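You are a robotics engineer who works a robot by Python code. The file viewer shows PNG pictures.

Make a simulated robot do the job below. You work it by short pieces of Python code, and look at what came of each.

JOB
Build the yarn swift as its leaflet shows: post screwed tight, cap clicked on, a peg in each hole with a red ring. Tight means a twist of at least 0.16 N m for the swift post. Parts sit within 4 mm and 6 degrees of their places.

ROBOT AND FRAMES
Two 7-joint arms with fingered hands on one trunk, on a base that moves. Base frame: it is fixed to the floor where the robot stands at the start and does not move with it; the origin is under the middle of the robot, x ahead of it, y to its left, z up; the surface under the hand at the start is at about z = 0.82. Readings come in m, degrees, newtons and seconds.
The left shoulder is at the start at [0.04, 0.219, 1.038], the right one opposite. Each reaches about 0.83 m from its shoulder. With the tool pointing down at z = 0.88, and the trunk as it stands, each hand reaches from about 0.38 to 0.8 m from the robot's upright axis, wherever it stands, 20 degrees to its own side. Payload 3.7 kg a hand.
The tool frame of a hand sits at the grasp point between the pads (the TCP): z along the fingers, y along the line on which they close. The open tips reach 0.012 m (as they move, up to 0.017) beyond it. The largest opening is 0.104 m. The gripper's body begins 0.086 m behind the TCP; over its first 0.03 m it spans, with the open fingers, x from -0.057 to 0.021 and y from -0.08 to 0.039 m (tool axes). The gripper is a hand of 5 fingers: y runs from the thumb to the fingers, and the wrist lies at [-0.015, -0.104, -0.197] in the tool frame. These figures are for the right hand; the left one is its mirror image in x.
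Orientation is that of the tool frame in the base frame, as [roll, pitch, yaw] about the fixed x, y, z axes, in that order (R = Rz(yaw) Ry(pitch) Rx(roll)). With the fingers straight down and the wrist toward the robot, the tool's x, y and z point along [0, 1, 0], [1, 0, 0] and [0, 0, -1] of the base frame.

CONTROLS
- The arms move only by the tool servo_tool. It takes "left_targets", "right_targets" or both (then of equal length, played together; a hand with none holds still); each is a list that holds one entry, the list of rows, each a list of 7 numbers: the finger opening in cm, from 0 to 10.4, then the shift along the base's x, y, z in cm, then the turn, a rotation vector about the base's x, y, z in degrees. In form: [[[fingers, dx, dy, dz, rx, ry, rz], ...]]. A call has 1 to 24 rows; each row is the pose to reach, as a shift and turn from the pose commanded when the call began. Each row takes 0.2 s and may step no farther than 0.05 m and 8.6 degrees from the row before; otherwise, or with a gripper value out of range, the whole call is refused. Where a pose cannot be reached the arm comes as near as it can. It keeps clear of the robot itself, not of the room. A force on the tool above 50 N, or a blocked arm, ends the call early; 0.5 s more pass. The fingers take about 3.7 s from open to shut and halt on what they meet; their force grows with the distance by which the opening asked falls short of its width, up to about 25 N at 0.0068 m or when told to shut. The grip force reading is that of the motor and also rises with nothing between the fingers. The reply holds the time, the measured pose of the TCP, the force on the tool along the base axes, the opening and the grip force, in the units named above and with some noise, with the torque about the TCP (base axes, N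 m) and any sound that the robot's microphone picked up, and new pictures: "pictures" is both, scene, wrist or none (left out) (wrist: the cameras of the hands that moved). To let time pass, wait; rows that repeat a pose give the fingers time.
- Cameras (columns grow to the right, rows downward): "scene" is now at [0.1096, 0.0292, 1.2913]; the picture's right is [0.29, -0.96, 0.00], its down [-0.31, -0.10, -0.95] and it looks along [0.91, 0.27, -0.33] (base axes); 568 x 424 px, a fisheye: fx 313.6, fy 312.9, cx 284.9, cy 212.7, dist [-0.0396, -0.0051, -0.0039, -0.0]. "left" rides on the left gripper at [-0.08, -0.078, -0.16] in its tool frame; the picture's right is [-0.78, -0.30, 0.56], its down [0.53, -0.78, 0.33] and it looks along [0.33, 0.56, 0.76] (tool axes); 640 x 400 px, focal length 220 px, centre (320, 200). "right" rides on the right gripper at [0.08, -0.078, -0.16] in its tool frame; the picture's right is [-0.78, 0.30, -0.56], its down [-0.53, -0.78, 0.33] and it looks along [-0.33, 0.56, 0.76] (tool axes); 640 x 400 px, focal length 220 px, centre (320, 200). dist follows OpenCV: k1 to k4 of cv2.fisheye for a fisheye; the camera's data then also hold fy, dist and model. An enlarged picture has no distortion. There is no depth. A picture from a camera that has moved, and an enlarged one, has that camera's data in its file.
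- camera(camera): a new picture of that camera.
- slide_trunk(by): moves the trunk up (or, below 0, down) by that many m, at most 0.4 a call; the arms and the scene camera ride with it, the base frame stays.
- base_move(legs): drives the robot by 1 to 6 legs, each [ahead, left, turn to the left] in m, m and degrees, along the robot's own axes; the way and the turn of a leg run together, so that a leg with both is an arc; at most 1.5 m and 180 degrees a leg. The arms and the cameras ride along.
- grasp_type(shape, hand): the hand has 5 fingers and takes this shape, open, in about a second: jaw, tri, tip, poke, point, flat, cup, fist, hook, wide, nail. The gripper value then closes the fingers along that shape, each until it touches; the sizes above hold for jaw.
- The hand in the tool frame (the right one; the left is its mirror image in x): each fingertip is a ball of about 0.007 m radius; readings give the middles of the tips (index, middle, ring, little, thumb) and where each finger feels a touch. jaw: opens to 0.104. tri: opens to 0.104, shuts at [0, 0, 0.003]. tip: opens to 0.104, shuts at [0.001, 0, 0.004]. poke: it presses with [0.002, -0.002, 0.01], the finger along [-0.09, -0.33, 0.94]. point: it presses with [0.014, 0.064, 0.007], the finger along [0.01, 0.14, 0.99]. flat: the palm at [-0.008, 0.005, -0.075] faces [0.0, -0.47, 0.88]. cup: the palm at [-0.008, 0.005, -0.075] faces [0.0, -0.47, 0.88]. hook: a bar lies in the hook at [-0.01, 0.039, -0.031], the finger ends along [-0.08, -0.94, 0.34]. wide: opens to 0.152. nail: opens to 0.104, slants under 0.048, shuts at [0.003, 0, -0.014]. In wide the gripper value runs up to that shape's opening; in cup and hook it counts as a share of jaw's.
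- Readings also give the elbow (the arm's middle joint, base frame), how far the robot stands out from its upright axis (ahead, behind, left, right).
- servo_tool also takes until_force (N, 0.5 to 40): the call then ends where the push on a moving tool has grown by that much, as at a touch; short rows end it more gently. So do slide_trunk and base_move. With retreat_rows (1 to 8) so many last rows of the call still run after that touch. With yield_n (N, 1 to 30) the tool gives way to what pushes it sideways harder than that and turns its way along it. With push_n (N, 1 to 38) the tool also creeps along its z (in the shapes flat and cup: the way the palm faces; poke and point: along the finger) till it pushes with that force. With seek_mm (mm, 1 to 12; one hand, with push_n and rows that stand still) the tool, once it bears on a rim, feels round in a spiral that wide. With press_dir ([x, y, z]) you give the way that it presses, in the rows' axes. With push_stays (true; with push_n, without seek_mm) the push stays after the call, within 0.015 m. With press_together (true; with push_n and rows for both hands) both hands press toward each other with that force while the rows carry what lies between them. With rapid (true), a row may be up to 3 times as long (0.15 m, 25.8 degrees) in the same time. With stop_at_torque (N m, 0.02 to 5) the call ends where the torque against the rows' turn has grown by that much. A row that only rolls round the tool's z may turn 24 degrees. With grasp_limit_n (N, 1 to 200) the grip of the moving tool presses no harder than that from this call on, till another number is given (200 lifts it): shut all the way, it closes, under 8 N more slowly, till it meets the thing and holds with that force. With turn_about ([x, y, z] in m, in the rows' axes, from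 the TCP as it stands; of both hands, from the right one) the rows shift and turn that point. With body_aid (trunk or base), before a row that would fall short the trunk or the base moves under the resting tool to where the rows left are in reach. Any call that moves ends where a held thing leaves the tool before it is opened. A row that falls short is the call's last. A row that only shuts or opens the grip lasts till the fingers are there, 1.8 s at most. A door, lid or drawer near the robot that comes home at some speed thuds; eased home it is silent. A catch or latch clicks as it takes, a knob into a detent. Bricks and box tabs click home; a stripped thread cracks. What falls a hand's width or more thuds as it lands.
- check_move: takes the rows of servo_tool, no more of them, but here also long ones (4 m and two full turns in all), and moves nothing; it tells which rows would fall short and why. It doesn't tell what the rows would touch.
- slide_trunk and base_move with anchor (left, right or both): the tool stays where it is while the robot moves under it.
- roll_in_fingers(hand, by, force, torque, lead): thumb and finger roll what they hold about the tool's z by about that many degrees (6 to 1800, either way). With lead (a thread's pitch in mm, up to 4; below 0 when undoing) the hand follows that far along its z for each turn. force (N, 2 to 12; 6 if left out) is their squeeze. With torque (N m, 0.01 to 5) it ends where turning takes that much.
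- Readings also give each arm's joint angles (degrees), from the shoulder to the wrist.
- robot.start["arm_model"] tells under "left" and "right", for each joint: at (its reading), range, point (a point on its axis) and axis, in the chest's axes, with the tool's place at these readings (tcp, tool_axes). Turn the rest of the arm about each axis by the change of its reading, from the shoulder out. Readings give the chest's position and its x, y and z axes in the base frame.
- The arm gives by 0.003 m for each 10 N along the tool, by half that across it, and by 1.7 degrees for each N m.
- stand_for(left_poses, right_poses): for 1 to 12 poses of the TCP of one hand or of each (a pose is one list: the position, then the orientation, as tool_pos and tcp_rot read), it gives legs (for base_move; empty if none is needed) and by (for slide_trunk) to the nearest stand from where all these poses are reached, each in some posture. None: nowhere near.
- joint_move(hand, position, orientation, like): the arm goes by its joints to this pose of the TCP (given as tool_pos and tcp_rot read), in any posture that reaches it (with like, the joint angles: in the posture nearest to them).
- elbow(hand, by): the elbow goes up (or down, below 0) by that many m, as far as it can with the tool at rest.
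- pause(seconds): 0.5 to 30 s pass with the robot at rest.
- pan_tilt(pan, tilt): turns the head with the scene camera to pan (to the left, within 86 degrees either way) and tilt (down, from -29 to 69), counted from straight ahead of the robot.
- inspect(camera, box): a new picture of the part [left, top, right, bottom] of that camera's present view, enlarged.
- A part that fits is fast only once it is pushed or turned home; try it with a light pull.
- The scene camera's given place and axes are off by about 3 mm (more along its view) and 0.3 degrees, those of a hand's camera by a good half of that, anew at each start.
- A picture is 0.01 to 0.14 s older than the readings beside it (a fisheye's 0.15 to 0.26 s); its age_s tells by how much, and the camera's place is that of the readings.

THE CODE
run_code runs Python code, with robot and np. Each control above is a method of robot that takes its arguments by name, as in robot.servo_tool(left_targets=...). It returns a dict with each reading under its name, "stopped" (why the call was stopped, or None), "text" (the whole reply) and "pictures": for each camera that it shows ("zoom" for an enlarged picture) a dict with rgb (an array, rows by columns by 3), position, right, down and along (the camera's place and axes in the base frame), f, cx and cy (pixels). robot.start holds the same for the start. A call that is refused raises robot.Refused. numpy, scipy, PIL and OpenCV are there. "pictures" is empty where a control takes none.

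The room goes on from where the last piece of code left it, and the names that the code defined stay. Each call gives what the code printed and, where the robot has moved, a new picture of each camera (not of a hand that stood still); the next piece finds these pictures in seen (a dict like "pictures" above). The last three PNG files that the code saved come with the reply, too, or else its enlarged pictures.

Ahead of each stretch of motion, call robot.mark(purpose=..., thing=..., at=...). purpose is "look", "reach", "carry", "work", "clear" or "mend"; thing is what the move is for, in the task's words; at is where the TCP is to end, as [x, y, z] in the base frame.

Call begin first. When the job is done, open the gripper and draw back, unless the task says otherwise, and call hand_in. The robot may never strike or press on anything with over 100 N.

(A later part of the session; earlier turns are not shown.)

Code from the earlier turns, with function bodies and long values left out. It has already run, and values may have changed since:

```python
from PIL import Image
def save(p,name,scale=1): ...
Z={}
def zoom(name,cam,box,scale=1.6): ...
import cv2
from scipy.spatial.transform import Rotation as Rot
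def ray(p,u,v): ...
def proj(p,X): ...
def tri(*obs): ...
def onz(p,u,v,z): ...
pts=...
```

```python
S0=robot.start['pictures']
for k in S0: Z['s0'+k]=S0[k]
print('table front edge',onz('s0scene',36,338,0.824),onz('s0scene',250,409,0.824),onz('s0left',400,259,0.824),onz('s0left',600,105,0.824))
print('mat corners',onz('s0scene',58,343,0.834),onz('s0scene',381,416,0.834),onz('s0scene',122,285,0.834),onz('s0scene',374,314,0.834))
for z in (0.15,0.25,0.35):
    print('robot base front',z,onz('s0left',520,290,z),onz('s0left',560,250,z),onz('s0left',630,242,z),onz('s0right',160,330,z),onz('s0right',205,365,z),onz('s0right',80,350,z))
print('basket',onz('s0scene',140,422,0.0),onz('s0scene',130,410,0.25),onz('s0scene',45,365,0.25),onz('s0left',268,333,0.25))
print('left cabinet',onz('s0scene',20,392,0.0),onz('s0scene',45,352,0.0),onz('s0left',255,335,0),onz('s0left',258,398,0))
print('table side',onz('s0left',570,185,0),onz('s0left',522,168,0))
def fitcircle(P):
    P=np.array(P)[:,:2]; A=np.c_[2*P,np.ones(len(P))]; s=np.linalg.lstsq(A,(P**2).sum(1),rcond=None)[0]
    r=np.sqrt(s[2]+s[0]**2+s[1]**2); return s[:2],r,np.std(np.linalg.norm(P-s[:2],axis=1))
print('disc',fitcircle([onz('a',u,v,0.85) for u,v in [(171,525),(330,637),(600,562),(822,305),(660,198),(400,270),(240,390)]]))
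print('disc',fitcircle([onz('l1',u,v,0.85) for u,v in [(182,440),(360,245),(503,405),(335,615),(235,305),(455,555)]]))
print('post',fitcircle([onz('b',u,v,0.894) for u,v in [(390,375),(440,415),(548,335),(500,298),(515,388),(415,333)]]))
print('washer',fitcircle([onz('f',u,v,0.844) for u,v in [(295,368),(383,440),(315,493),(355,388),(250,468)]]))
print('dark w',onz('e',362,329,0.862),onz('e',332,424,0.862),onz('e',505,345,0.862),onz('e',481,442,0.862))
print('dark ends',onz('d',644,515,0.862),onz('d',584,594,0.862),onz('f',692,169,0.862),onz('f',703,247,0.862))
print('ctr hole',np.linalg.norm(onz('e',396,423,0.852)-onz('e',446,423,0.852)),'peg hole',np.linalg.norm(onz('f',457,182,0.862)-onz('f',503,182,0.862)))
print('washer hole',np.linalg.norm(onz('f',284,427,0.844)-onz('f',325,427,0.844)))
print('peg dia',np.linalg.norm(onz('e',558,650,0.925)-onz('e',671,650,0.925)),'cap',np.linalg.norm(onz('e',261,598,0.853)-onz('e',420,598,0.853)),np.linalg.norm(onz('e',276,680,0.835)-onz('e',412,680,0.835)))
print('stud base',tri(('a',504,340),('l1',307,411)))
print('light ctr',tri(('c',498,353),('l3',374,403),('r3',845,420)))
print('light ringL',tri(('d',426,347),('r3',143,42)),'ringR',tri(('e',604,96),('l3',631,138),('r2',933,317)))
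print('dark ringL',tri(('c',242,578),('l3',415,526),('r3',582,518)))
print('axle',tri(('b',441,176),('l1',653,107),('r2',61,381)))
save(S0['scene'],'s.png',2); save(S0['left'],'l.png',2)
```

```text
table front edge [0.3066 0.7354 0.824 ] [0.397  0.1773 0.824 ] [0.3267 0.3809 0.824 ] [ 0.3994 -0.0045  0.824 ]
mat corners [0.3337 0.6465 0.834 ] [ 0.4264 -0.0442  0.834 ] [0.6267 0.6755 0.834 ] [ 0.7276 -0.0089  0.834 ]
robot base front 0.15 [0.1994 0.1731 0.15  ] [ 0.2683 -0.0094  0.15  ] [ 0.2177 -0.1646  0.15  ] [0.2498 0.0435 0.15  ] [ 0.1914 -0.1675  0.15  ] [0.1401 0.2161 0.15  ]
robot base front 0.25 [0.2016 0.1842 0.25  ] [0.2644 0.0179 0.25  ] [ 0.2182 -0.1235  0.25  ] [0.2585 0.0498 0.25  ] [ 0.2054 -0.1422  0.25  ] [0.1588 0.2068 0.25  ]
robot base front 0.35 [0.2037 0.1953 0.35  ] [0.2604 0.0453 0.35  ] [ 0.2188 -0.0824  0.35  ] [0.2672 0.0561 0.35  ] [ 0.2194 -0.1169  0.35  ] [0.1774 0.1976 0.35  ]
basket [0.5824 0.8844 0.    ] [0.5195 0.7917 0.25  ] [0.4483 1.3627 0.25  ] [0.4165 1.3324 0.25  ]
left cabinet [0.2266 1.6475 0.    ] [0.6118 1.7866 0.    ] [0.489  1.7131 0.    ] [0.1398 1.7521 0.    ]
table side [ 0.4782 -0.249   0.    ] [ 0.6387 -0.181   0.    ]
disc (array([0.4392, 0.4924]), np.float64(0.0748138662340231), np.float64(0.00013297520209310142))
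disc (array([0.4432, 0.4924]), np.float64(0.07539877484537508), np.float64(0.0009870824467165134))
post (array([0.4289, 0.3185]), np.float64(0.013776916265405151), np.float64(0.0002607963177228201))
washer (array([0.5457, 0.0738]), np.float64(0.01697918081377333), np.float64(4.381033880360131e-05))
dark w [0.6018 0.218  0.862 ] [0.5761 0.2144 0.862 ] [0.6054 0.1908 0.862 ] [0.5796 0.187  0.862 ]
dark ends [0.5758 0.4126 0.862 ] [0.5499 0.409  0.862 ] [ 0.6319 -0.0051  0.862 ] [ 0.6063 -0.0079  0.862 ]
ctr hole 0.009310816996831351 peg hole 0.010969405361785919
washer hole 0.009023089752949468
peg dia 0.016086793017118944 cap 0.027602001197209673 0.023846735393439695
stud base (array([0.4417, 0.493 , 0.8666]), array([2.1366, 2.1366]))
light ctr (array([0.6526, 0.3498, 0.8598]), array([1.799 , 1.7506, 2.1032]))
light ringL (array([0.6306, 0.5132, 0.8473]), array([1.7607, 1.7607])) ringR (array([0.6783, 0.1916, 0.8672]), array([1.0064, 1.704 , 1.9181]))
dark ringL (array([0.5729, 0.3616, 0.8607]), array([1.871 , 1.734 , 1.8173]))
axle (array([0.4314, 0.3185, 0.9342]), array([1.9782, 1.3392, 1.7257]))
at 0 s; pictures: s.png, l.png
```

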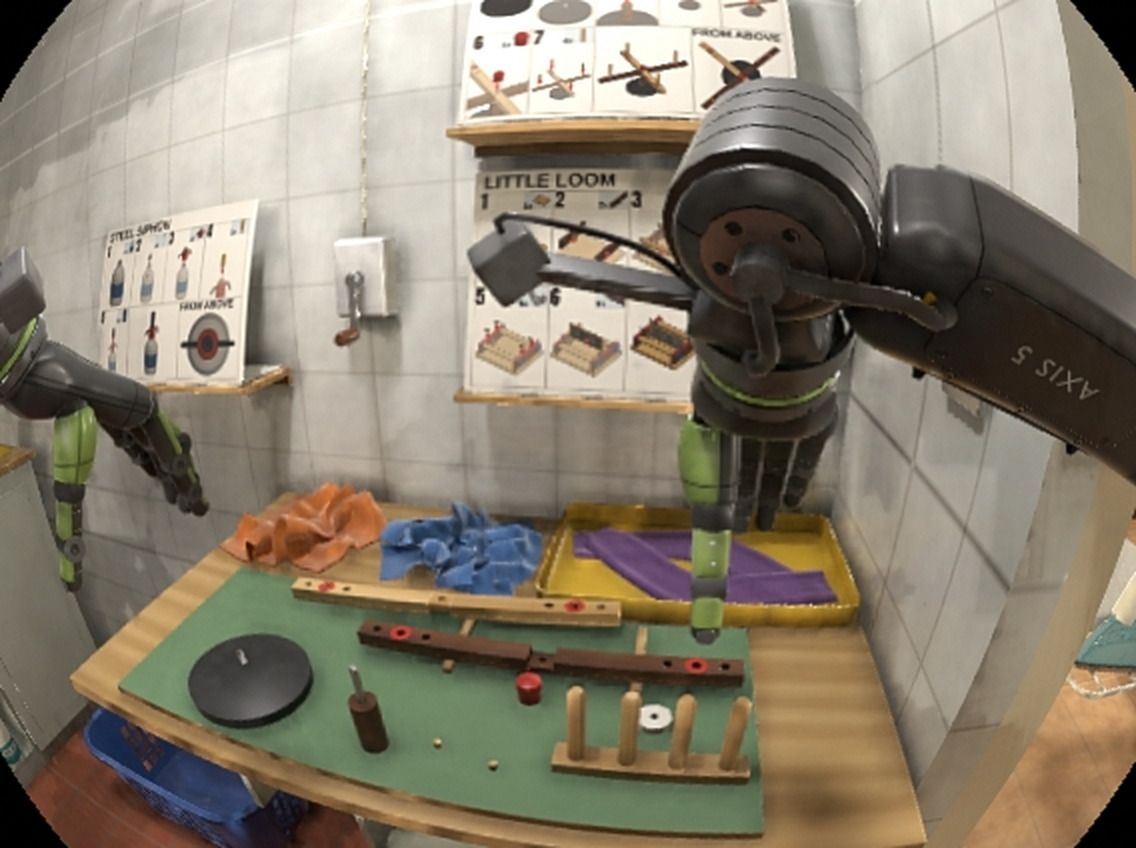

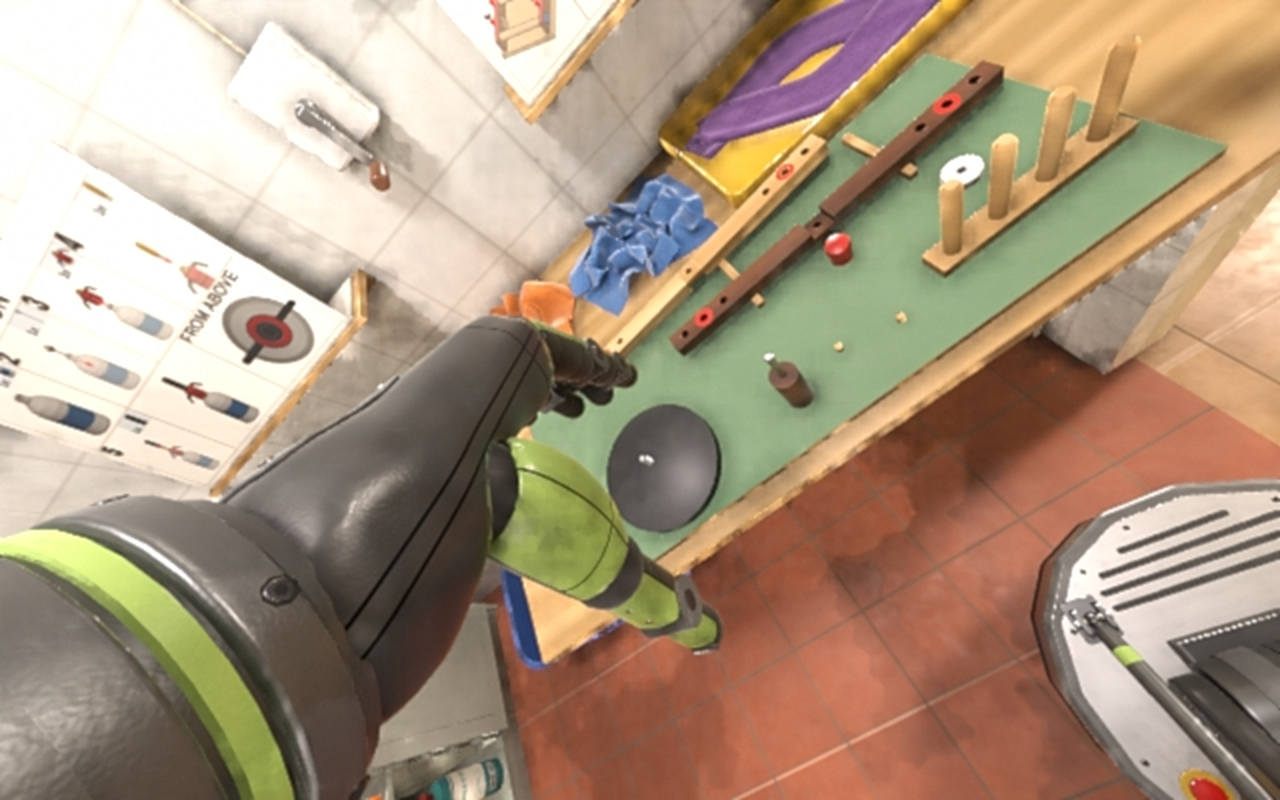

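```python
from scipy.optimize import least_squares
AM=robot.start['arm_model']
def fk(hand,q,full=False):
    m=AM[hand]; R=np.eye(3); t=np.zeros(3); P=[]
    for i in range(7):
        a=np.array(m['axis'][i]); p=np.array(m['point'][i]); P.append(R@p+t)
        Ri=Rot.from_rotvec(a/np.linalg.norm(a)*np.radians(q[i]-m['at'][i])).as_matrix()
        t=R@(p-Ri@p)+t; R=R@Ri
    out=(R@np.array(m['tcp'])+t, R@np.array(m['tool_axes']).T)
    return out+(np.array(P),) if full else out
def Rz(a): return Rot.from_euler('z',a,degrees=True).as_matrix()
RD=np.array([[0,1,0],[1,0,0],[0,0,-1.]]).T
def down(yaw): return Rz(yaw)@RD
def ik(hand,p,R,q0=None):
    m=AM[hand]; rg=np.array(m['range']); q0=np.array(m['at'] if q0 is None else q0,float)
    mid=rg.mean(1); hw=(rg[:,1]-rg[:,0])/2
    def f(q):
        a,B=fk(hand,q)
        return np.r_[(a-p)*1000,np.degrees(Rot.from_matrix(B@R.T).as_rotvec())*3,((q-mid)/hw)**3*1.0]
    s=least_squares(f,np.clip(q0,rg[:,0]+1,rg[:,1]-1),bounds=(rg[:,0],rg[:,1]),max_nfev=150)
    q=s.x; return q,np.linalg.norm(s.fun[:6]),np.min(np.minimum(q-rg[:,0],rg[:,1]-q))
def test(stand,hand,p,yaw,dz=0):
    Rb=Rz(stand[2]); pc=Rb.T@(np.array(p)-[stand[0],stand[1],1.036+dz])
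    q,e,mg=ik(hand,pc,Rb.T@down(yaw))
    return np.round(q),round(e,1),round(mg),np.round(fk(hand,q,True)[2][3],2)
C=np.array([0.4417,0.493])
for stand,dz in [((-0.05,0.33,7.5),0.0),((-0.05,0.33,7.5),0.12)]:
    print(stand,dz)
    for nm,h,p,yaw in [('post','right',[.43,.319,.88],30),('screw','right',[.442,.493,.92],50),('screw','right',[.442,.493,.92],15),('washer','right',[.546,.074,.84],7.5),('washer','right',[.546,.074,.84],97.5),('washer put','right',[.442,.493,.94],97.5),
      ('dark','right',[.596,.17,.85],7.5),('dark put','right',[.465,.475,.95],52),('light','left',[.65,.38,.85],7.5),('light put','left',[.46,.52,.95],-38),('light R','right',[.65,.32,.85],7.5),('light put R','right',[.42,.47,.95],-38),
      ('peg','right',[.49,0,.91],7.5),('p1','right',[.57,.395,1.02],30),('p2','right',[.54,.62,1.02],52),('p3','right',[.315,.59,1.02],70),('p4','right',[.345,.365,1.02],52),('hold','left',[.44,.55,.86],-40)]:
        print(nm,h,yaw,*test(stand,h,p,yaw,dz))
```

```text
(-0.05, 0.33, 7.5) 0.0
post right 30 [ 102.   39.  -96.  116. -113.   67. -119.] 0.0 28 [ 0.29 -0.41  0.05]
screw right 50 [ 104.   11.  -94.   86.  -98.   59. -142.] 0.0 30 [ 0.35 -0.26  0.08]
screw right 15 [ 111.    2. -100.   86. -105.   74. -100.] 0.0 25 [ 0.34 -0.22  0.11]
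washer right 7.5 [  91.   63.  -91.   98. -113.   60. -139.] 0.0 33 [ 0.2 -0.5  0. ]
washer right 97.5 [ 124.   57. -147.  107. -126.   13. -172.] 145.0 0 [ 0.2  -0.48  0.09]
washer put right 97.5 [ 105.   15.  -94.   92.  -90.   49. -172.] 71.2 0 [ 0.34 -0.29  0.08]
dark right 7.5 [  96.   45.  -97.   85. -112.   61. -133.] 0.0 39 [ 0.28 -0.43  0.02]
dark put right 52 [ 105.   13.  -90.   81.  -93.   62. -152.] 0.0 20 [ 0.34 -0.27  0.08]
light left 7.5 [-66. 147.  57.  96.  57. -27.  89.] 167.1 0 [0.3  0.38 0.1 ]
light put left -38 [-54. 141.  59.  95. 116. -45.   1.] 0.0 6 [0.25 0.4  0.14]
light R right 7.5 [  95.   15.  -99.   56. -108.   59. -133.] 0.0 38 [ 0.35 -0.29  0.03]
light put R right -38 [ 121.  -13. -109.   70.  -84.   98.  -60.] 0.0 10 [ 0.3  -0.13  0.15]
peg right 7.5 [  93.   78.  -80.  105. -103.   69. -151.] 0.0 21 [ 0.13 -0.53  0.01]
p1 right 30 [ 110.   13.  -90.   61.  -92.   70. -152.] 0.0 20 [ 0.33 -0.27  0.11]
p2 right 52 [ 107.  -22.  -83.   24.  -90.   61. -172.] 30.1 0 [ 0.31 -0.09  0.09]
p3 right 70 [ 114.   -5.  -83.   79.  -84.   65. -153.] 0.0 18 [ 0.33 -0.18  0.13]
p4 right 52 [ 115.   34.  -82.  114.  -86.   73. -139.] 0.0 30 [ 0.29 -0.38  0.12]
hold left -40 [ 79.  50. -71. 102.  83. -65.   3.] 0.0 42 [ 0.25  0.45 -0.04]
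(-0.05, 0.33, 7.5) 0.12
post right 30 [  84.   39.  -98.  114. -133.   62. -115.] 0.0 30 [ 0.3  -0.4  -0.03]
screw right 50 [  94.   10. -102.   88. -112.   50. -134.] 0.0 33 [ 0.35 -0.26  0.02]
screw right 15 [  96.    2. -105.   87. -121.   71.  -93.] 0.0 25 [ 0.36 -0.21  0.03]
washer right 7.5 [  76.   61.  -93.   93. -125.   47. -132.] 0.0 39 [ 0.21 -0.49 -0.04]
washer right 97.5 [  76.   25. -147.    2. -164.  -96. -117.] 33.6 0 [ 0.32 -0.35 -0.09]
washer put right 97.5 [ 109.    9. -121.   93.  -90.   22. -172.] 59.7 0 [ 0.34 -0.26  0.09]
dark right 7.5 [  83.   43.  -99.   81. -123.   49. -126.] 0.0 41 [ 0.28 -0.42 -0.03]
dark put right 52 [  96.   13. -100.   85. -104.   50. -145.] 0.0 27 [ 0.35 -0.28  0.03]
light left 7.5 [ 78. -20. -75.   8.  48. -48.  37.] 4.1 3 [ 0.33  0.09 -0.06]
light put left -38 [ 75.  44. -72.  99.  76. -63.   8.] 0.0 45 [ 0.28  0.42 -0.05]
light R right 7.5 [  84.   13. -102.   50. -116.   49. -128.] 0.0 36 [ 0.35 -0.27 -0.04]
light put R right -38 [ 105.  -13. -110.   74.  -97.   95.  -51.] 0.0 10 [ 0.34 -0.13  0.07]
peg right 7.5 [  74.   79.  -81.  106. -115.   53. -145.] 0.0 27 [ 0.12 -0.53 -0.02]
p1 right 30 [ 101.   17.  -96.   71. -101.   60. -143.] 0.0 29 [ 0.34 -0.3   0.05]
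p2 right 52 [  96.  -22.  -92.   27.  -90.   53. -172.] 17.2 0 [ 0.33 -0.09  0.03]
p3 right 70 [ 104.   -3.  -93.   88.  -97.   55. -144.] 0.0 20 [ 0.35 -0.18  0.07]
p4 right 52 [ 104.   36.  -93.  124. -105.   63. -130.] 0.0 20 [ 0.3  -0.39  0.06]
hold left -40 [ 58.  47. -64.  99.  71. -57.  -2.] 0.0 45 [ 0.24  0.44 -0.11]
at 0 s; pictures: none, as the robot has not moved
```

```python
QN={'left':[80,30,-85,90,90,-60,10],'right':[95,30,-95,90,-110,60,-130]}
def test(stand,hand,p,yaw,dz=0):
    Rb=Rz(stand[2]); pc=Rb.T@(np.array(p)-[stand[0],stand[1],1.036+dz])
    q,e,mg=ik(hand,pc,Rb.T@down(yaw),QN[hand])
    return np.round(q),round(e,1),round(mg),np.round(fk(hand,q,True)[2][3],2)
for stand,dz in [((-0.02,0.17,7.5),0.08),((-0.03,0.24,7.5),0.08)]:
    print(stand,dz)
    for nm,h,p,yaw in [('post','left',[.43,.319,.88],-20),('screw','left',[.442,.493,.92],0),('screw','left',[.442,.493,.92],-50),('screw','right',[.442,.493,.92],50),('hold','right',[.442,.44,.86],70),
      ('washer','right',[.546,.074,.84],70),('washer','right',[.546,.074,.84],85),('washer','left',[.546,.074,.84],-80),('washer','left',[.546,.074,.84],-65),
      ('dark','right',[.596,.17,.85],7.5),('dark put','right',[.465,.475,.95],52),('dark','left',[.59,.235,.85],7.5),('dark put','left',[.42,.51,.95],52),('light','left',[.65,.38,.85],7.5),('light put','left',[.46,.52,.95],-38),
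      ('cap','right',[.548,.2,.85],20),('cap put','right',[.442,.493,.98],50),
      ('peg4','right',[.49,0,.91],7.5),('peg1','left',[.475,.131,.91],-20),('peg2','left',[.481,.087,.91],-30),('p1','right',[.57,.395,1.02],30),('p2','left',[.54,.62,1.02],0),('p3','left',[.315,.59,1.02],0),('p4','right',[.345,.365,1.02],52)]:
        print(nm,h,yaw,*test(stand,h,p,yaw,dz))
```

```text
(-0.02, 0.17, 7.5) 0.08
post left -20 [ 75.  44. -80. 118.  53. -69.  50.] 0.0 26 [ 0.27  0.42 -0.06]
screw left 0 [ 77.  64. -74. 114.  61. -69.  45.] 0.0 30 [ 0.19  0.49 -0.03]
screw left -50 [ 69.  61. -61.  96.  98. -68. -28.] 0.0 47 [ 0.2   0.49 -0.05]
screw right 50 [  93.  -19.  -95.   54. -106.   56. -141.] 0.0 4 [ 0.33 -0.1   0.02]
hold right 70 [  87.   -7.  -97.   65.  -98.   46. -166.] 0.0 6 [ 0.35 -0.16 -0.02]
washer right 70 [ 116.   34. -147.   99.  -90.    8. -172.] 42.2 0 [ 0.29 -0.39  0.1 ]
washer right 85 [ 115.   35. -147.  101. -103.    5. -172.] 67.7 0 [ 0.29 -0.39  0.1 ]
washer left -80 [ 76. -13. -74.  33.  95. -63. -50.] 0.0 10 [ 0.34  0.13 -0.07]
washer left -65 [ 75.  -7. -78.  49.  84. -56. -23.] 0.0 16 [ 0.34  0.16 -0.07]
dark right 7.5 [  90.   23. -103.   82. -124.   61. -108.] 0.0 40 [ 0.34 -0.33 -0.  ]
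dark put right 52 [  96.  -16.  -94.   54. -100.   56. -149.] 0.0 7 [ 0.34 -0.11  0.03]
dark left 7.5 [ 78.   9. -85.  70.  44. -73.  67.] 0.0 32 [ 0.35  0.25 -0.06]
dark put left 52 [ 107.   54. -105.  116.   63.  -95.  105.] 0.0 20 [0.24 0.46 0.06]
light left 7.5 [ 75.  17. -73.  56.  48. -63.  41.] 0.0 40 [ 0.34  0.29 -0.07]
light put left -38 [ 75.  62. -64.  94.  94. -68. -18.] 0.0 47 [ 0.2   0.49 -0.03]
cap right 20 [  90.   25. -102.   91. -125.   59. -113.] 0.0 39 [ 0.34 -0.34 -0.01]
cap put right 50 [ 100.  -20.  -93.   53.  -99.   60. -144.] 0.0 3 [ 0.33 -0.09  0.05]
peg4 right 7.5 [  90.   61.  -92.  120. -124.   71. -115.] 0.0 24 [ 0.21 -0.49 -0.  ]
peg1 left -20 [ 88.   9. -89.  95.  56. -72.  63.] 0.0 32 [ 0.36  0.25 -0.01]
peg2 left -30 [ 86.   3. -87.  87.  58. -67.  51.] 0.0 26 [ 0.36  0.22 -0.02]
p1 right 30 [ 103.  -13.  -93.   41.  -98.   65. -145.] 0.0 10 [ 0.34 -0.13  0.07]
p2 left 0 [ 92.  54. -73.  72.  79. -71.  10.] 0.0 44 [0.24 0.46 0.01]
p3 left 0 [ 32. 102. -18. 124.  92. -62.  25.] 0.0 20 [0.02 0.53 0.06]
p4 right 52 [ 112.    5.  -93.  103. -100.   64. -120.] 0.0 28 [ 0.33 -0.23  0.12]
(-0.03, 0.24, 7.5) 0.08
post left -20 [ 80.  32. -86. 113.  51. -71.  58.] 0.0 31 [ 0.32  0.37 -0.05]
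screw left 0 [ 83.  54. -82. 116.  57. -73.  57.] 0.0 28 [ 0.24  0.46 -0.02]
screw left -50 [ 72.  55. -66. 100.  91. -65. -16.] 0.0 44 [ 0.23  0.47 -0.05]
screw right 50 [  96.   -5.  -98.   73. -107.   55. -136.] 0.0 18 [ 0.35 -0.17  0.03]
hold right 70 [  89.    6. -100.   79.  -99.   44. -165.] 0.0 7 [ 0.36 -0.23 -0.01]
washer right 70 [ 116.   44. -147.  101.  -99.   11. -172.] 56.3 0 [ 0.26 -0.43  0.09]
washer right 85 [ 115.   45. -147.  103. -112.    8. -172.] 82.7 0 [ 0.26 -0.44  0.08]
washer left -80 [ 81. -23. -90.  22. 112. -53. -52.] 17.2 0 [ 0.32  0.07 -0.05]
washer left -65 [ 81. -23. -90.  25. 101. -49. -31.] 4.8 0 [ 0.32  0.07 -0.05]
dark right 7.5 [  89.   34. -101.   85. -124.   59. -115.] 0.0 40 [ 0.31 -0.38 -0.01]
dark put right 52 [  98.   -2.  -96.   72. -101.   55. -145.] 0.0 21 [ 0.35 -0.19  0.04]
dark left 7.5 [ 79.  -4. -85.  57.  44. -72.  67.] 0.0 19 [ 0.35  0.17 -0.06]
dark put left 52 [ 112.   40. -111.  114.   69.  -94.  117.] 0.0 21 [0.28 0.41 0.09]
light left 7.5 [ 77.   7. -76.  48.  47. -63.  46.] 0.0 30 [ 0.35  0.24 -0.06]
light put left -38 [ 78.  56. -68.  98.  88. -66.  -5.] 0.0 46 [ 0.23  0.47 -0.03]
cap right 20 [  88.   36. -100.   95. -125.   57. -120.] 0.0 39 [ 0.31 -0.39 -0.01]
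cap put right 50 [ 102.   -5.  -95.   72. -100.   59. -139.] 0.0 18 [ 0.35 -0.17  0.06]
peg4 right 7.5 [  85.   71.  -86.  117. -120.   65. -128.] 0.0 27 [ 0.16 -0.52 -0.01]
peg1 left -20 [ 88.  -4. -89.  81.  56. -71.  63.] 0.0 19 [ 0.36  0.18 -0.01]
peg2 left -30 [ 87. -10. -87.  72.  59. -66.  49.] 0.0 13 [ 0.35  0.14 -0.02]
p1 right 30 [ 104.    2.  -94.   59.  -98.   64. -141.] 0.0 25 [ 0.35 -0.21  0.08]
p2 left 0 [ 93.  50. -76.  79.  76. -72.  22.] 0.0 43 [0.26 0.45 0.02]
p3 left 0 [ 89.  84. -66. 131.  81. -79.  41.] 0.0 13 [0.09 0.53 0.01]
p4 right 52 [ 111.   18.  -92.  113. -100.   64. -122.] 0.0 31 [ 0.33 -0.3   0.11]
at 0 s; pictures: none, as the robot has not moved
```

```python
robot.mark(purpose='look',thing='floor to the left, before the side step',at=list(robot.start['left_tool_pos']))
r=robot.pan_tilt(pan=70,tilt=52); print(r['text'])
```

```text
time_s: 1.6
left_tool_pos: [0.3013, 0.377, 1.1149]
left_tcp_rot: [-179.9, 0.2, 90.0]
left_force: [-1.0, 0.1, 0.2]
left_torque: [0.0, -0.02, 0.02]
left_grip_width: 0.1036
left_gripper_force: 0.1
left_shape: jaw
left_fingertips: [[-0.0062, 0.0574, 0.0035], [0.011, 0.0588, 0.0038], [0.0281, 0.0596, 0.0001], [0.0428, 0.0562, -0.0188], [-0.0001, -0.0592, 0.0016]]
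left_joint angles: [36.4, 115.4, 8.5, 115.5, 116.2, -85.8, 26.6]
left_elbow: [-0.0279, 0.5057, 1.1604]
right_tool_pos: [0.4233, 0.0333, 1.1]
right_tcp_rot: [-180.0, 0.2, 90.0]
right_force: [0.6, -0.2, 0.1]
right_torque: [-0.04, 0.0, 0.02]
right_grip_width: 0.1038
right_gripper_force: 0.1
right_shape: jaw
right_fingertips: [[0.0063, 0.0586, 0.0027], [-0.011, 0.059, 0.0042], [-0.0277, 0.0592, 0.0001], [-0.0434, 0.0576, -0.0191], [-0.0002, -0.0585, 0.0018]]
right_joint angles: [121.1, 11.2, -75.6, 93.3, -95.1, 103.5, -99.3]
right_elbow: [0.3075, -0.2646, 1.2049]
trunk travel left (down, up): [-0.275, 0.197]
robot x, y, heading: [-0.0013, 0.0004, -0.1]
stands out: [0.5, 0.41, 0.583, 0.322]
chest position: [0.0009, 0.0021, 1.0362]
chest axes: [[1.0, 0.0, -0.0002], [0.0, 1.0, -0.0019], [0.0002, 0.0019, 1.0]]
head pan, tilt: [70.0, 51.9]
at 2 s; pictures: scene
```

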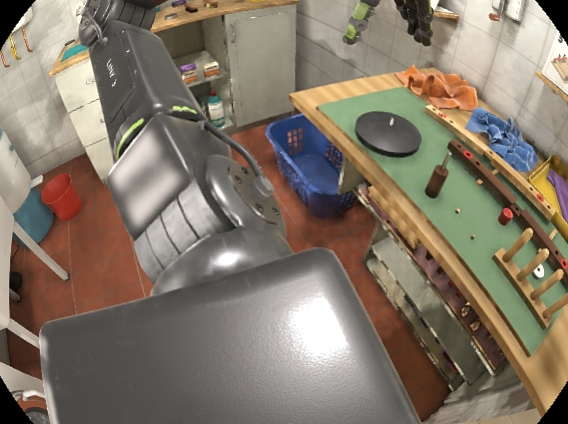

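```python
print(onz(seen['scene'],66,278,0),onz(seen['scene'],40,345,0))
ST={}
def upd(r,show='',quiet=False):
    global ST
    ST.update({k:v for k,v in r.items() if k not in('pictures',)})
    if quiet: return r
    known=set(robot.start.keys())
    extra={k:v for k,v in r.items() if k not in known}
    print('t',r.get('time_s'),'stopped:',r['stopped'],extra)
    for h in ('left','right'):
        if h[0] in show: print(' ',h,r[h+'_tool_pos'],r[h+'_tcp_rot'],'F',r[h+'_force'],'T',r[h+'_torque'],'w',r[h+'_grip_width'],'gf',r[h+'_gripper_force'],'q',r[h+'_joint angles'])
    return r
robot.mark(purpose='reach',thing='swift post',at=[0.23,0.59,1.2])
r=upd(robot.pan_tilt(pan=14,tilt=46))
r=upd(robot.base_move(legs=[[-0.01,0.175,7.5]]),'lr')
r=upd(robot.slide_trunk(by=0.08),'lr'); print(r['text'])
```

```text
[-0.8594  0.9661  0.    ] [-1.0676  0.6093  0.    ]
t 3.3 stopped: None {}
t 5.4 stopped: None {}
  left [0.2325, 0.5789, 1.1144] [179.9, 0.1, 97.1] F [-1.2, -0.1, 0.7] T [-0.01, -0.02, 0.0] w 0.1036 gf 0.1 q [36.3, 115.5, 8.6, 115.5, 116.2, -85.7, 26.6]
  right [0.3971, 0.2542, 1.0997] [-179.9, 0.1, 97.3] F [0.3, 0.0, -0.6] T [-0.02, 0.02, -0.01] w 0.1038 gf 0.1 q [121.1, 11.3, -75.6, 93.3, -95.1, 103.5, -99.3]
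t 7.0 stopped: None {}
  left [0.2332, 0.5802, 1.1942] [179.9, 0.1, 97.1] F [0.6, 0.2, 0.3] T [0.0, -0.02, 0.01] w 0.1036 gf 0.1 q [36.6, 115.2, 8.3, 115.6, 116.0, -85.8, 26.6]
  right [0.3965, 0.2542, 1.1786] [-179.9, 0.1, 97.3] F [0.2, -0.2, 0.1] T [-0.02, 0.0, -0.01] w 0.1038 gf 0.1 q [120.9, 11.3, -75.6, 93.5, -95.3, 103.5, -99.1]
time_s: 7.0
left_tool_pos: [0.2332, 0.5802, 1.1942]
left_tcp_rot: [179.9, 0.1, 97.1]
left_force: [0.6, 0.2, 0.3]
left_torque: [0.0, -0.02, 0.01]
left_grip_width: 0.1036
left_gripper_force: 0.1
left_shape: jaw
left_fingertips: [[-0.0062, 0.0574, 0.0035], [0.011, 0.0588, 0.0038], [0.0281, 0.0596, 0.0001], [0.0428, 0.0562, -0.0188], [-0.0001, -0.0592, 0.0016]]
left_joint angles: [36.6, 115.2, 8.3, 115.6, 116.0, -85.8, 26.6]
left_elbow: [-0.1107, 0.6639, 1.2426]
right_tool_pos: [0.3965, 0.2542, 1.1786]
right_tcp_rot: [-179.9, 0.1, 97.3]
right_force: [0.2, -0.2, 0.1]
right_torque: [-0.02, 0.0, -0.01]
right_grip_width: 0.1038
right_gripper_force: 0.1
right_shape: jaw
right_fingertips: [[0.0063, 0.0586, 0.0027], [-0.011, 0.059, 0.0042], [-0.0277, 0.0592, 0.0001], [-0.0434, 0.0576, -0.0191], [-0.0002, -0.0585, 0.0018]]
right_joint angles: [120.9, 11.3, -75.6, 93.5, -95.3, 103.5, -99.1]
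right_elbow: [0.318, -0.0547, 1.2832]
trunk travel left (down, up): [-0.355, 0.117]
robot x, y, heading: [-0.0223, 0.1635, 7.2]
stands out: [0.501, 0.371, 0.584, 0.322]
chest position: [-0.0197, 0.1703, 1.119]
chest axes: [[0.9922, 0.1244, -0.0008], [-0.1244, 0.9922, -0.002], [0.0006, 0.0021, 1.0]]
head pan, tilt: [14.0, 46.0]
at 7 s; pictures: scene, right, left
```

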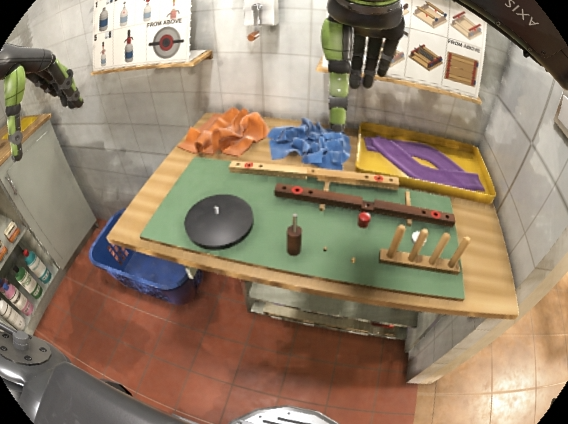

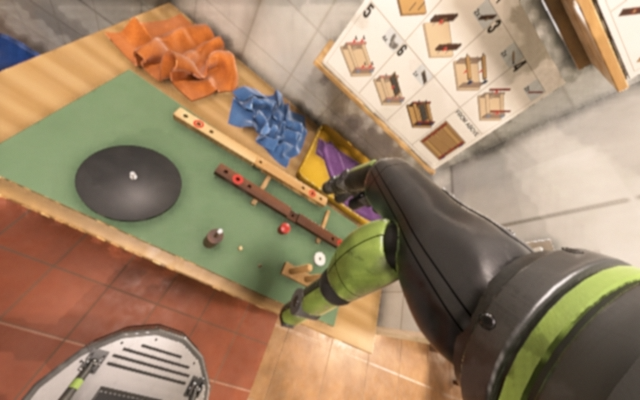

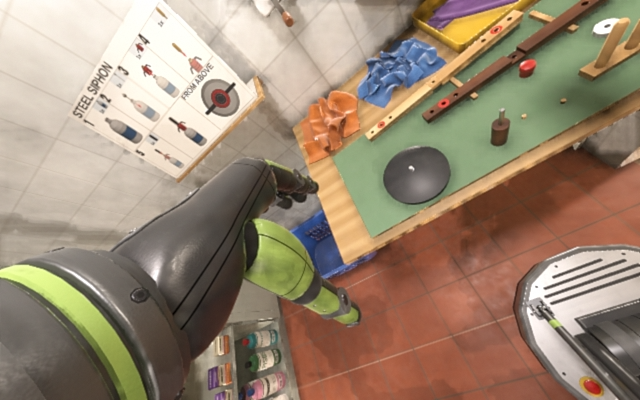

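```python
from scipy import ndimage as ndi
for k in ['a','b','c','d','e','f']: Z[k]['cam']='scene'
for k in ['l1','l2','l3']: Z[k]['cam']='left'
for k in ['r1','r2','r3']: Z[k]['cam']='right'
CUR={}
def cur(cam):
    CUR[cam]=robot.camera(camera=cam)['pictures'][cam]; CUR[cam]['cam']=cam; return CUR[cam]
def look(name,cam,X,zm=6,scale=1.6,sv=True):
    c=cur(cam); u,v=proj(c,X); H,W=c['rgb'].shape[:2]
    hw,hh=(W/zm/2,H/zm/2) if cam!='scene' else (W/zm/2*0.85,W/zm/2*0.85)
    box=[max(0,u-hw),max(0,v-hh),min(W,u+hw),min(H,v+hh)]
    if box[2]-box[0]<8 or box[3]-box[1]<8: print(name,'out of view',u,v); return None
    p=robot.inspect(camera=cam,box=[int(round(b)) for b in box])['pictures']['zoom']; p['cam']=cam; p['scale']=scale; Z[name]=p
    if sv: save(p,name+'.png',scale)
    return p
def ringctr(name,X,kind='red'):
    p=Z[name]; im=p['rgb'].astype(float); s=p['scale']; u,v=(proj(p,X)+0.5)/s-0.5
    if kind=='red': m=(im[...,0]>170)&(im[...,0]>1.9*im[...,1])&(im[...,0]>1.9*im[...,2])
    else: m=(im.min(2)>215)
    m=ndi.binary_fill_holes(ndi.binary_closing(m)); L,n=ndi.label(m)
    if not(0<=v<m.shape[0] and 0<=u<m.shape[1]): return None
    l=L[int(v),int(u)]
    if l==0: return None
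    yy,xx=np.nonzero(L==l)
    if yy.min()<2 or xx.min()<2 or yy.max()>m.shape[0]-3 or xx.max()>m.shape[1]-3: return None
    return ((xx.mean()+0.5)*s-0.5,(yy.mean()+0.5)*s-0.5)
P0={'dL':[.5729,.3616,.861],'dR':[.6123,.043,.862],'lL':[.626,.508,.855],'lR':[.6783,.1916,.867]}
OBS={k:[] for k in P0}
for k,X in P0.items():
    for cam in ('scene','left','right'):
        if look(f'B{k}{cam}',cam,X,sv=False) is None: continue
    for n in ['c','d','e','f','l2','l3','r1','r2','r3']+[f'B{k}{c}' for c in ('scene','left','right')]:
        if n in Z:
            c=ringctr(n,X)
            if c: OBS[k].append((n,)+c)
    print(k,[o[0] for o in OBS[k]],*tri(*OBS[k]))
def sheet(names,out,cols=2):
    ims=[Image.open(n+'.png') for n in names]; w=max(i.width for i in ims); h=max(i.height for i in ims)
    S=Image.new('RGB',(w*cols,h*((len(ims)+cols-1)//cols)))
    for i,im in enumerate(ims): S.paste(im,(w*(i%cols),h*(i//cols)))
    S.save(out+'.png')
for cam in ('scene','left','right'): look('B'+cam,cam,[.436,.405,.9],4.5)
```

```text
dL ['c', 'd', 'l3', 'r2', 'r3', 'BdLscene', 'BdLleft', 'BdLright'] [0.5715 0.3612 0.8618] [1.533  1.4979 2.0054 1.8734 1.9951 2.165  1.5427 1.4732]
dR ['f', 'l2', 'r1', 'BdRscene'] [0.6121 0.0435 0.8633] [0.6406 1.2681 2.0375 1.4179]
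lL ['d', 'r3', 'BlLscene', 'BlLleft', 'BlLright'] [0.6254 0.5077 0.8539] [1.6201 2.4196 2.6086 2.2253 1.3765]
lR ['e', 'l2', 'l3', 'r2', 'BlRscene', 'BlRleft', 'BlRright'] [0.6768 0.1922 0.8687] [0.7122 1.4343 1.4251 2.5251 1.9005 0.4789 1.9007]
at 7 s; pictures: Bscene.png, Bleft.png, Bright.png
```

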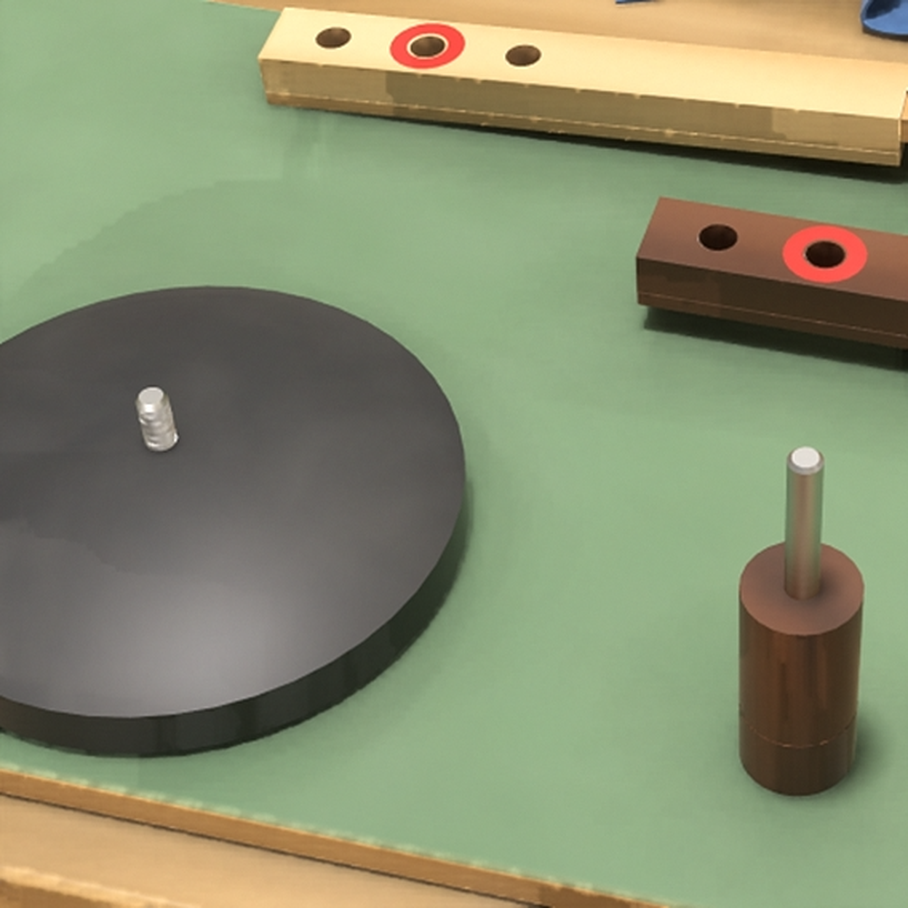

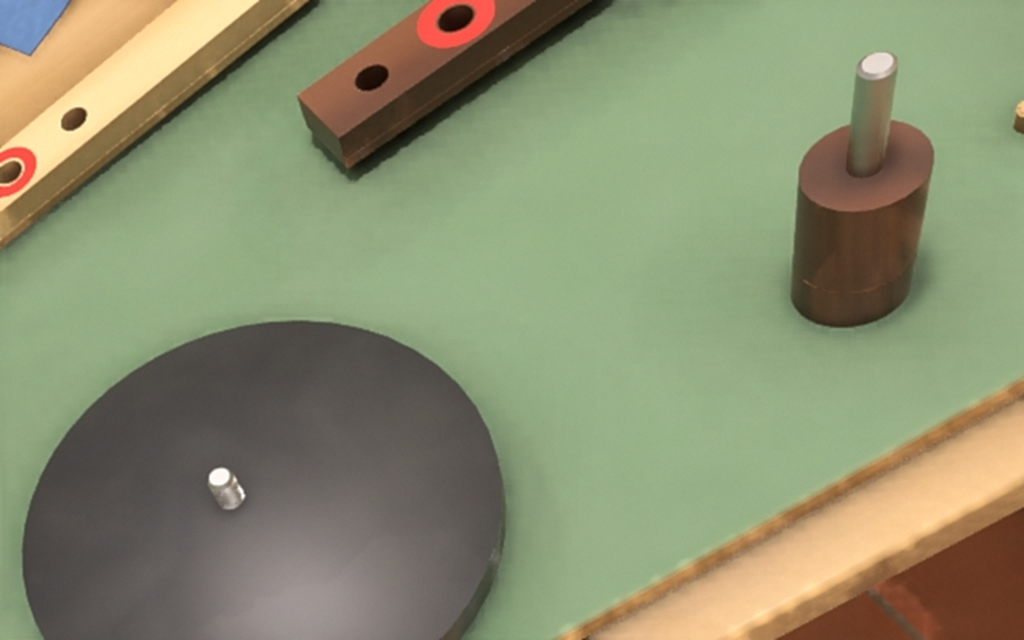

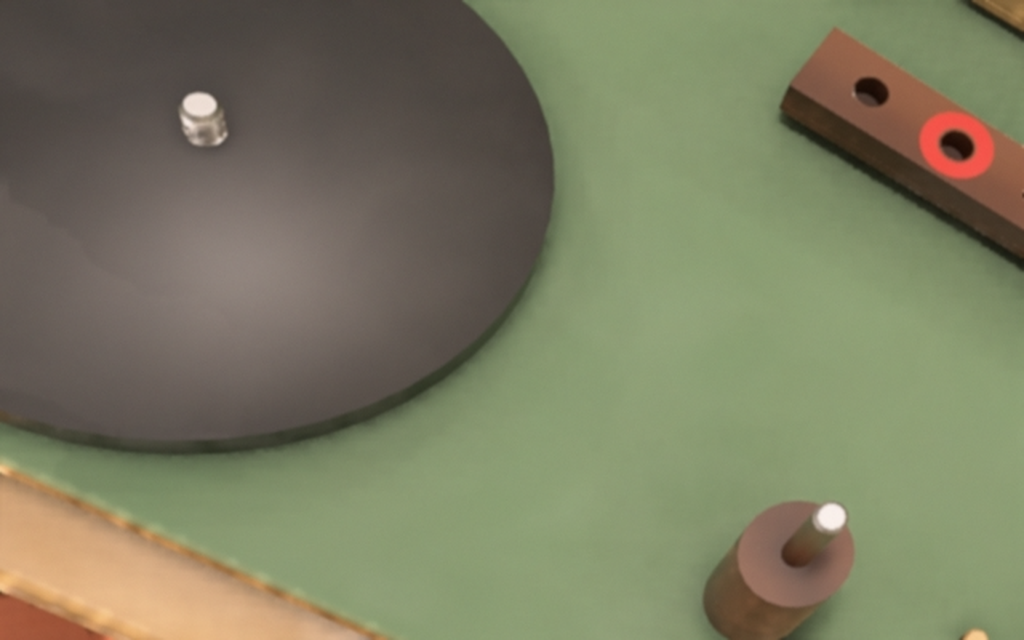

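```python
OBS['stud']=[('a',493,295),('l1',286,403),('Bscene',151,395),('Bleft',220,476),('Bright',199,104)]
OBS['axle0']=[('b',441,176),('l1',653,107),('r2',61,381),('Bscene',805,458),('Bleft',877,64),('Bright',830,517)]
for k in ['dark ctr','washer','cap','peg1','peg2','peg3','peg4']: OBS[k]=list(pts[k])
OBS['light ctr']=[('c',498,353),('l3',374,403),('r3',845,420)]
CAL={c:np.zeros(6) for c in ('scene','left','right')}
def corr(p,cal=None):
    cal=CAL if cal is None else cal
    if 'cam' not in p: return p
    c=cal[p['cam']]; B=np.array([p['right'],p['down'],p['along']]).T
    U,_,Vt=np.linalg.svd(B); B=U@Vt
    B2=B@Rot.from_rotvec(c[3:]).as_matrix(); q=dict(p); q.pop('cam')
    q.update(position=p['position']+B@c[:3],right=B2[:,0],down=B2[:,1],along=B2[:,2]); return q
if 'ray0' not in globals(): ray0,proj0=ray,proj
def ray(p,u,v): return ray0(corr(Z[p] if isinstance(p,str) else p),u,v)
def proj(p,X): return proj0(corr(Z[p] if isinstance(p,str) else p),X)
PT={}
def bundle(verbose=True):
    keys=[k for k in OBS if len(OBS[k])>=2]; cams=list(CAL)
    x0=np.r_[np.concatenate([CAL[c] for c in cams]),np.concatenate([tri(*OBS[k])[0] for k in keys])]
    sig=np.r_[[.003,.003,.005]+[np.radians(.3)]*3,([.0018,.0018,.0028]+[np.radians(.18)]*3)*2]
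    names={o[0] for k in keys for o in OBS[k]}
    def f(x):
        cal={c:x[6*i:6*i+6] for i,c in enumerate(cams)}; res=[x[:18]/sig]
        cz={n:corr(Z[n],cal) for n in names}
        for i,k in enumerate(keys):
            X=x[18+3*i:21+3*i]
            for n,u,v in OBS[k]:
                o,d=ray0(cz[n],u,v); D=np.linalg.norm(X-o)
                res.append(np.cross(X-o,d)/(0.00015+0.0005*D))
        return np.concatenate(res)
    s=least_squares(f,x0,x_scale=0.001,loss='soft_l1'); x=s.x
    cov=np.sqrt(np.diag(np.linalg.inv(s.jac.T@s.jac)))
    for i,c in enumerate(cams):
        CAL[c]=x[6*i:6*i+6]; print(c,np.round(CAL[c][:3]*1000,2),np.round(np.degrees(CAL[c][3:]),3),'sd',np.round(cov[6*i:6*i+3]*1000,2))
    for i,k in enumerate(keys):
        PT[k]=x[18+3*i:21+3*i]
        if verbose: print(k,PT[k],'sd',np.round(cov[18+3*i:21+3*i]*1000,1),np.round([np.linalg.norm(np.cross(PT[k]-ray(*o)[0],ray(*o)[1]))*1000 for o in OBS[k]],1))
bundle()
for i in range(3):
    r=robot.camera(camera='left'); p=r['pictures']['left']; print(p['position'],p['along'],r.get('left_tool_pos'))
print(r.keys())
```

```text
scene [2.87 1.97 1.82] [ 0.149 -0.063  0.216] sd [1.53 1.59 0.62]
left [ 0.61 -0.02 -0.44] [-0.13  -0.016 -0.068] sd [1.4  1.27 1.08]
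right [ 0.56 -1.18 -1.78] [ 0.181  0.07  -0.151] sd [1.3  1.42 1.22]
dL [0.5728 0.3615 0.8615] sd [1.8 1.7 1.4] [0.1 0.1 0.3 0.1 0.1 0.2 0.4 0.2]
dR [0.6154 0.0425 0.8601] sd [1.9 1.6 1.6] [0.1 0.3 0.1 0.2]
lL [0.6264 0.5079 0.8543] sd [2.  1.8 1.7] [0.1 0.4 0.1 0.4 0.8]
lR [0.6801 0.192  0.8663] sd [2.  1.7 1.6] [0.1 0.3 0.3 0.1 0.2 1.1 0.4]
stud [0.4418 0.4922 0.8823] sd [1.8 1.6 1.5] [0.5 0.1 0.1 0.7 0.7]
axle0 [0.4317 0.3183 0.9347] sd [1.5 1.5 1.3] [0.1 0.1 0.3 0.3 0.2 0.2]
dark ctr [0.5943 0.2024 0.8513] sd [1.9 1.6 1.6] [0.1 0.2 0.2]
washer [0.5489 0.0734 0.8419] sd [1.8 1.5 1.6] [0.2 0.1 0.2]
cap [0.55   0.2018 0.8581] sd [1.8 1.6 1.6] [0.3 0.5 0.5]
peg1 [0.477 0.131 0.93 ] sd [1.6 1.5 1.4] [0.3 0.2 0.2]
peg2 [0.4827 0.086  0.9303] sd [1.6 1.5 1.4] [0.1 0.  0.1]
peg3 [0.4885 0.0411 0.93  ] sd [1.6 1.5 1.4] [0.1 0.1 0.1]
peg4 [ 0.4937 -0.0035  0.9305] sd [1.7 1.5 1.6] [0.2 0.2]
light ctr [0.654  0.3505 0.8594] sd [2.1 1.8 1.8] [0.2 0.1 0.2]
[0.167  0.492  1.3536] [ 0.5103  0.398  -0.7623] None
[0.167  0.492  1.3536] [ 0.5103  0.398  -0.7623] None
[0.167  0.492  1.3536] [ 0.5103  0.398  -0.7623] None
dict_keys(['stopped', 'text', 'taken', 'pictures'])
at 7 s; pictures: none, as the robot has not moved
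```

```python
from scipy.spatial.transform import Slerp
def pose(h): return np.array(ST[h+'_tool_pos']),Rot.from_euler('xyz',ST[h+'_tcp_rot'],degrees=True).as_matrix()
GR={'left':10.4,'right':10.4}
def dense(h,wps,blend=0.04,start=None):
    p0,R0=start or pose(h); P=[p0]; Rs=[R0]
    for w in wps:
        P.append(np.array(w[0],float)); Rs.append(Rs[-1] if len(w)<2 or w[1] is None else w[1])
    V=[np.r_[p-p0,Rot.from_matrix(R@R0.T).as_rotvec()*0.30] for p,R in zip(P,Rs)]
    out=[V[0]]
    for i in range(1,len(V)-1):
        a,b,c=V[i-1],V[i],V[i+1]; la,lc=np.linalg.norm(b-a),np.linalg.norm(c-b)
        bl=wps[i-1][2] if len(wps[i-1])>2 else blend
        s=b+(a-b)*min(bl/la,0.5); e=b+(c-b)*min(bl/lc,0.5)
        for t in np.linspace(0,1,15): out.append((1-t)**2*s+2*t*(1-t)*b+t*t*e)
    out.append(V[-1]); out=np.array(out); d=np.diff(out,axis=0)
    L=np.r_[0,np.cumsum(np.maximum(np.linalg.norm(d[:,:3],axis=1),np.linalg.norm(d[:,3:],axis=1))+1e-9)]
    return out,L
def prof(n,ra=3,rd=3):
    v=np.array([min(1,(i+0.6)/ra,(n-i-0.4)/rd) for i in range(n)]); return np.cumsum(v)/v.sum(),v.sum()
def plan(W,grip={},step=0.04,nmin=2,ra=3,rd=3):
    D={h:dense(h,w) for h,w in W.items()}; Lm=max(L[-1] for _,L in D.values()); n=nmin
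    while prof(n,ra,rd)[1]*step<Lm: n+=1
    s=prof(n,ra,rd)[0]; out={}
    for h,(V,L) in D.items():
        X=np.array([np.interp(s*L[-1],L,V[:,j]) for j in range(6)]).T
        g=grip.get(h,GR[h]); G=[g(t) if callable(g) else g for t in s]
        out[h+'_targets']=[[[float(G[i])]+[float(a) for a in np.r_[x[:3]*100,np.degrees(x[3:]/0.30)]] for i,x in enumerate(X)]]
    return out
def run(T,**kw):
    r=robot.servo_tool(**T,**kw)
    for k in T: GR[k[:-8]]=T[k][0][-1][0]
    return upd(r,''.join(k[0] for k in T))
def go(h,wps,g=None,step=0.04,nmin=2,ra=3,rd=3,**kw):
    return run(plan({h:wps},{} if g is None else {h:g},step,nmin,ra,rd),**kw)
post=PT['axle0'][:2]
T=plan({'left':[([post[0]-0.01,post[1]+0.02,1.03],down(-25)),([post[0],post[1],0.955],down(-25))],'right':[([0.36,-0.10,1.12],down(15))]},{'left':5.0})
print(len(T['left_targets'][0])); print(robot.check_move(**T)['text'])
```

```text
14
every row is in reach
left fingertips at the last pose, as now bent (base frame): [[0.481, 0.286, 0.953], [0.489, 0.301, 0.952], [0.497, 0.316, 0.956], [0.501, 0.331, 0.975], [0.377, 0.341, 0.955]]
right fingertips at the last pose, as now bent (base frame): [[0.415, -0.081, 1.119], [0.42, -0.097, 1.118], [0.424, -0.113, 1.122], [0.426, -0.128, 1.141], [0.303, -0.116, 1.119]]
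at 7 s; pictures: scene
```

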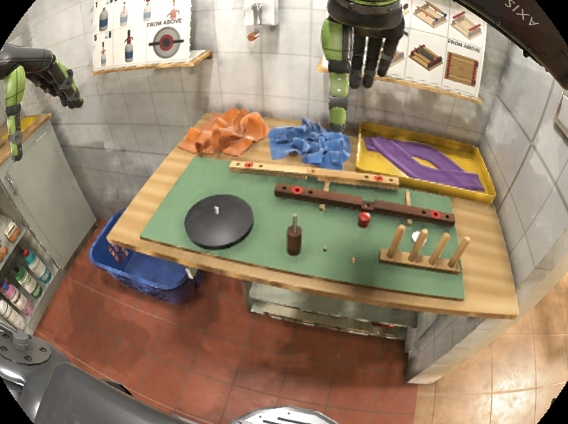

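```python
robot.mark(purpose='reach',thing='swift post',at=[float(post[0]),float(post[1]),0.884])
r=upd(robot.grasp_type(shape='tip',hand='left'),'l'); print(r['left_fingertips'])
T=plan({'left':[([post[0]-0.01,post[1]+0.02,1.03],down(-20)),([post[0],post[1],0.955],down(-20))],'right':[([0.35,-0.07,1.13],down(20))]},{'left':5.0})
r=run(T); print(r['left_fingertips'], r['chest position'], r['left_elbow'])
look('Cpost','left',[post[0],post[1],0.91],3.5)
look('Cstud','left',PT['stud'],6)
look('Cs','scene',[post[0],post[1],0.92],5)
```

```text
t 7.9 stopped: None {}
  left [0.2324, 0.5795, 1.195] [180.0, 0.1, 97.2] F [0.5, 0.3, 0.3] T [0.01, -0.02, 0.01] w 0.1016 gf 0.0 q [36.5, 115.3, 8.5, 115.5, 116.0, -85.8, 26.6]
[[0.0005, 0.0564, 0.0029], [0.0091, -0.003, -0.0435], [0.0246, -0.009, -0.0507], [0.0372, -0.009, -0.0561], [-0.0001, -0.0592, 0.0016]]
t 11.9 stopped: None {"left joints allow a turn about the tool's z of": [80.0, -30.0], "right joints allow a turn about the tool's z of": [150.0, -20.0]}
  left [0.4309, 0.3164, 0.9585] [-180.0, -0.1, 70.1] F [0.2, 0.0, 0.8] T [0.0, -0.02, 0.0] w 0.0499 gf 0.0 q [-50.0, 145.5, 49.0, 118.2, 76.6, -38.9, 63.3]
  right [0.3509, -0.0722, 1.1312] [179.7, -0.2, 109.6] F [0.0, 0.0, 0.0] T [0.04, 0.0, 0.0] w 0.1038 gf 0.1 q [113.7, 77.7, -64.5, 127.3, -79.3, 96.1, -139.5]
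[[0.001, 0.0315, 0.004], [0.0083, -0.0042, -0.0471], [0.0247, -0.0068, -0.0554], [0.0363, -0.0085, -0.0621], [-0.0005, -0.0334, 0.0026]] [-0.0181, 0.1673, 1.1167] [0.1859, 0.5838, 1.2804]
at 12 s; pictures: scene, right, left, Cpost.png, Cstud.png, Cs.png
```

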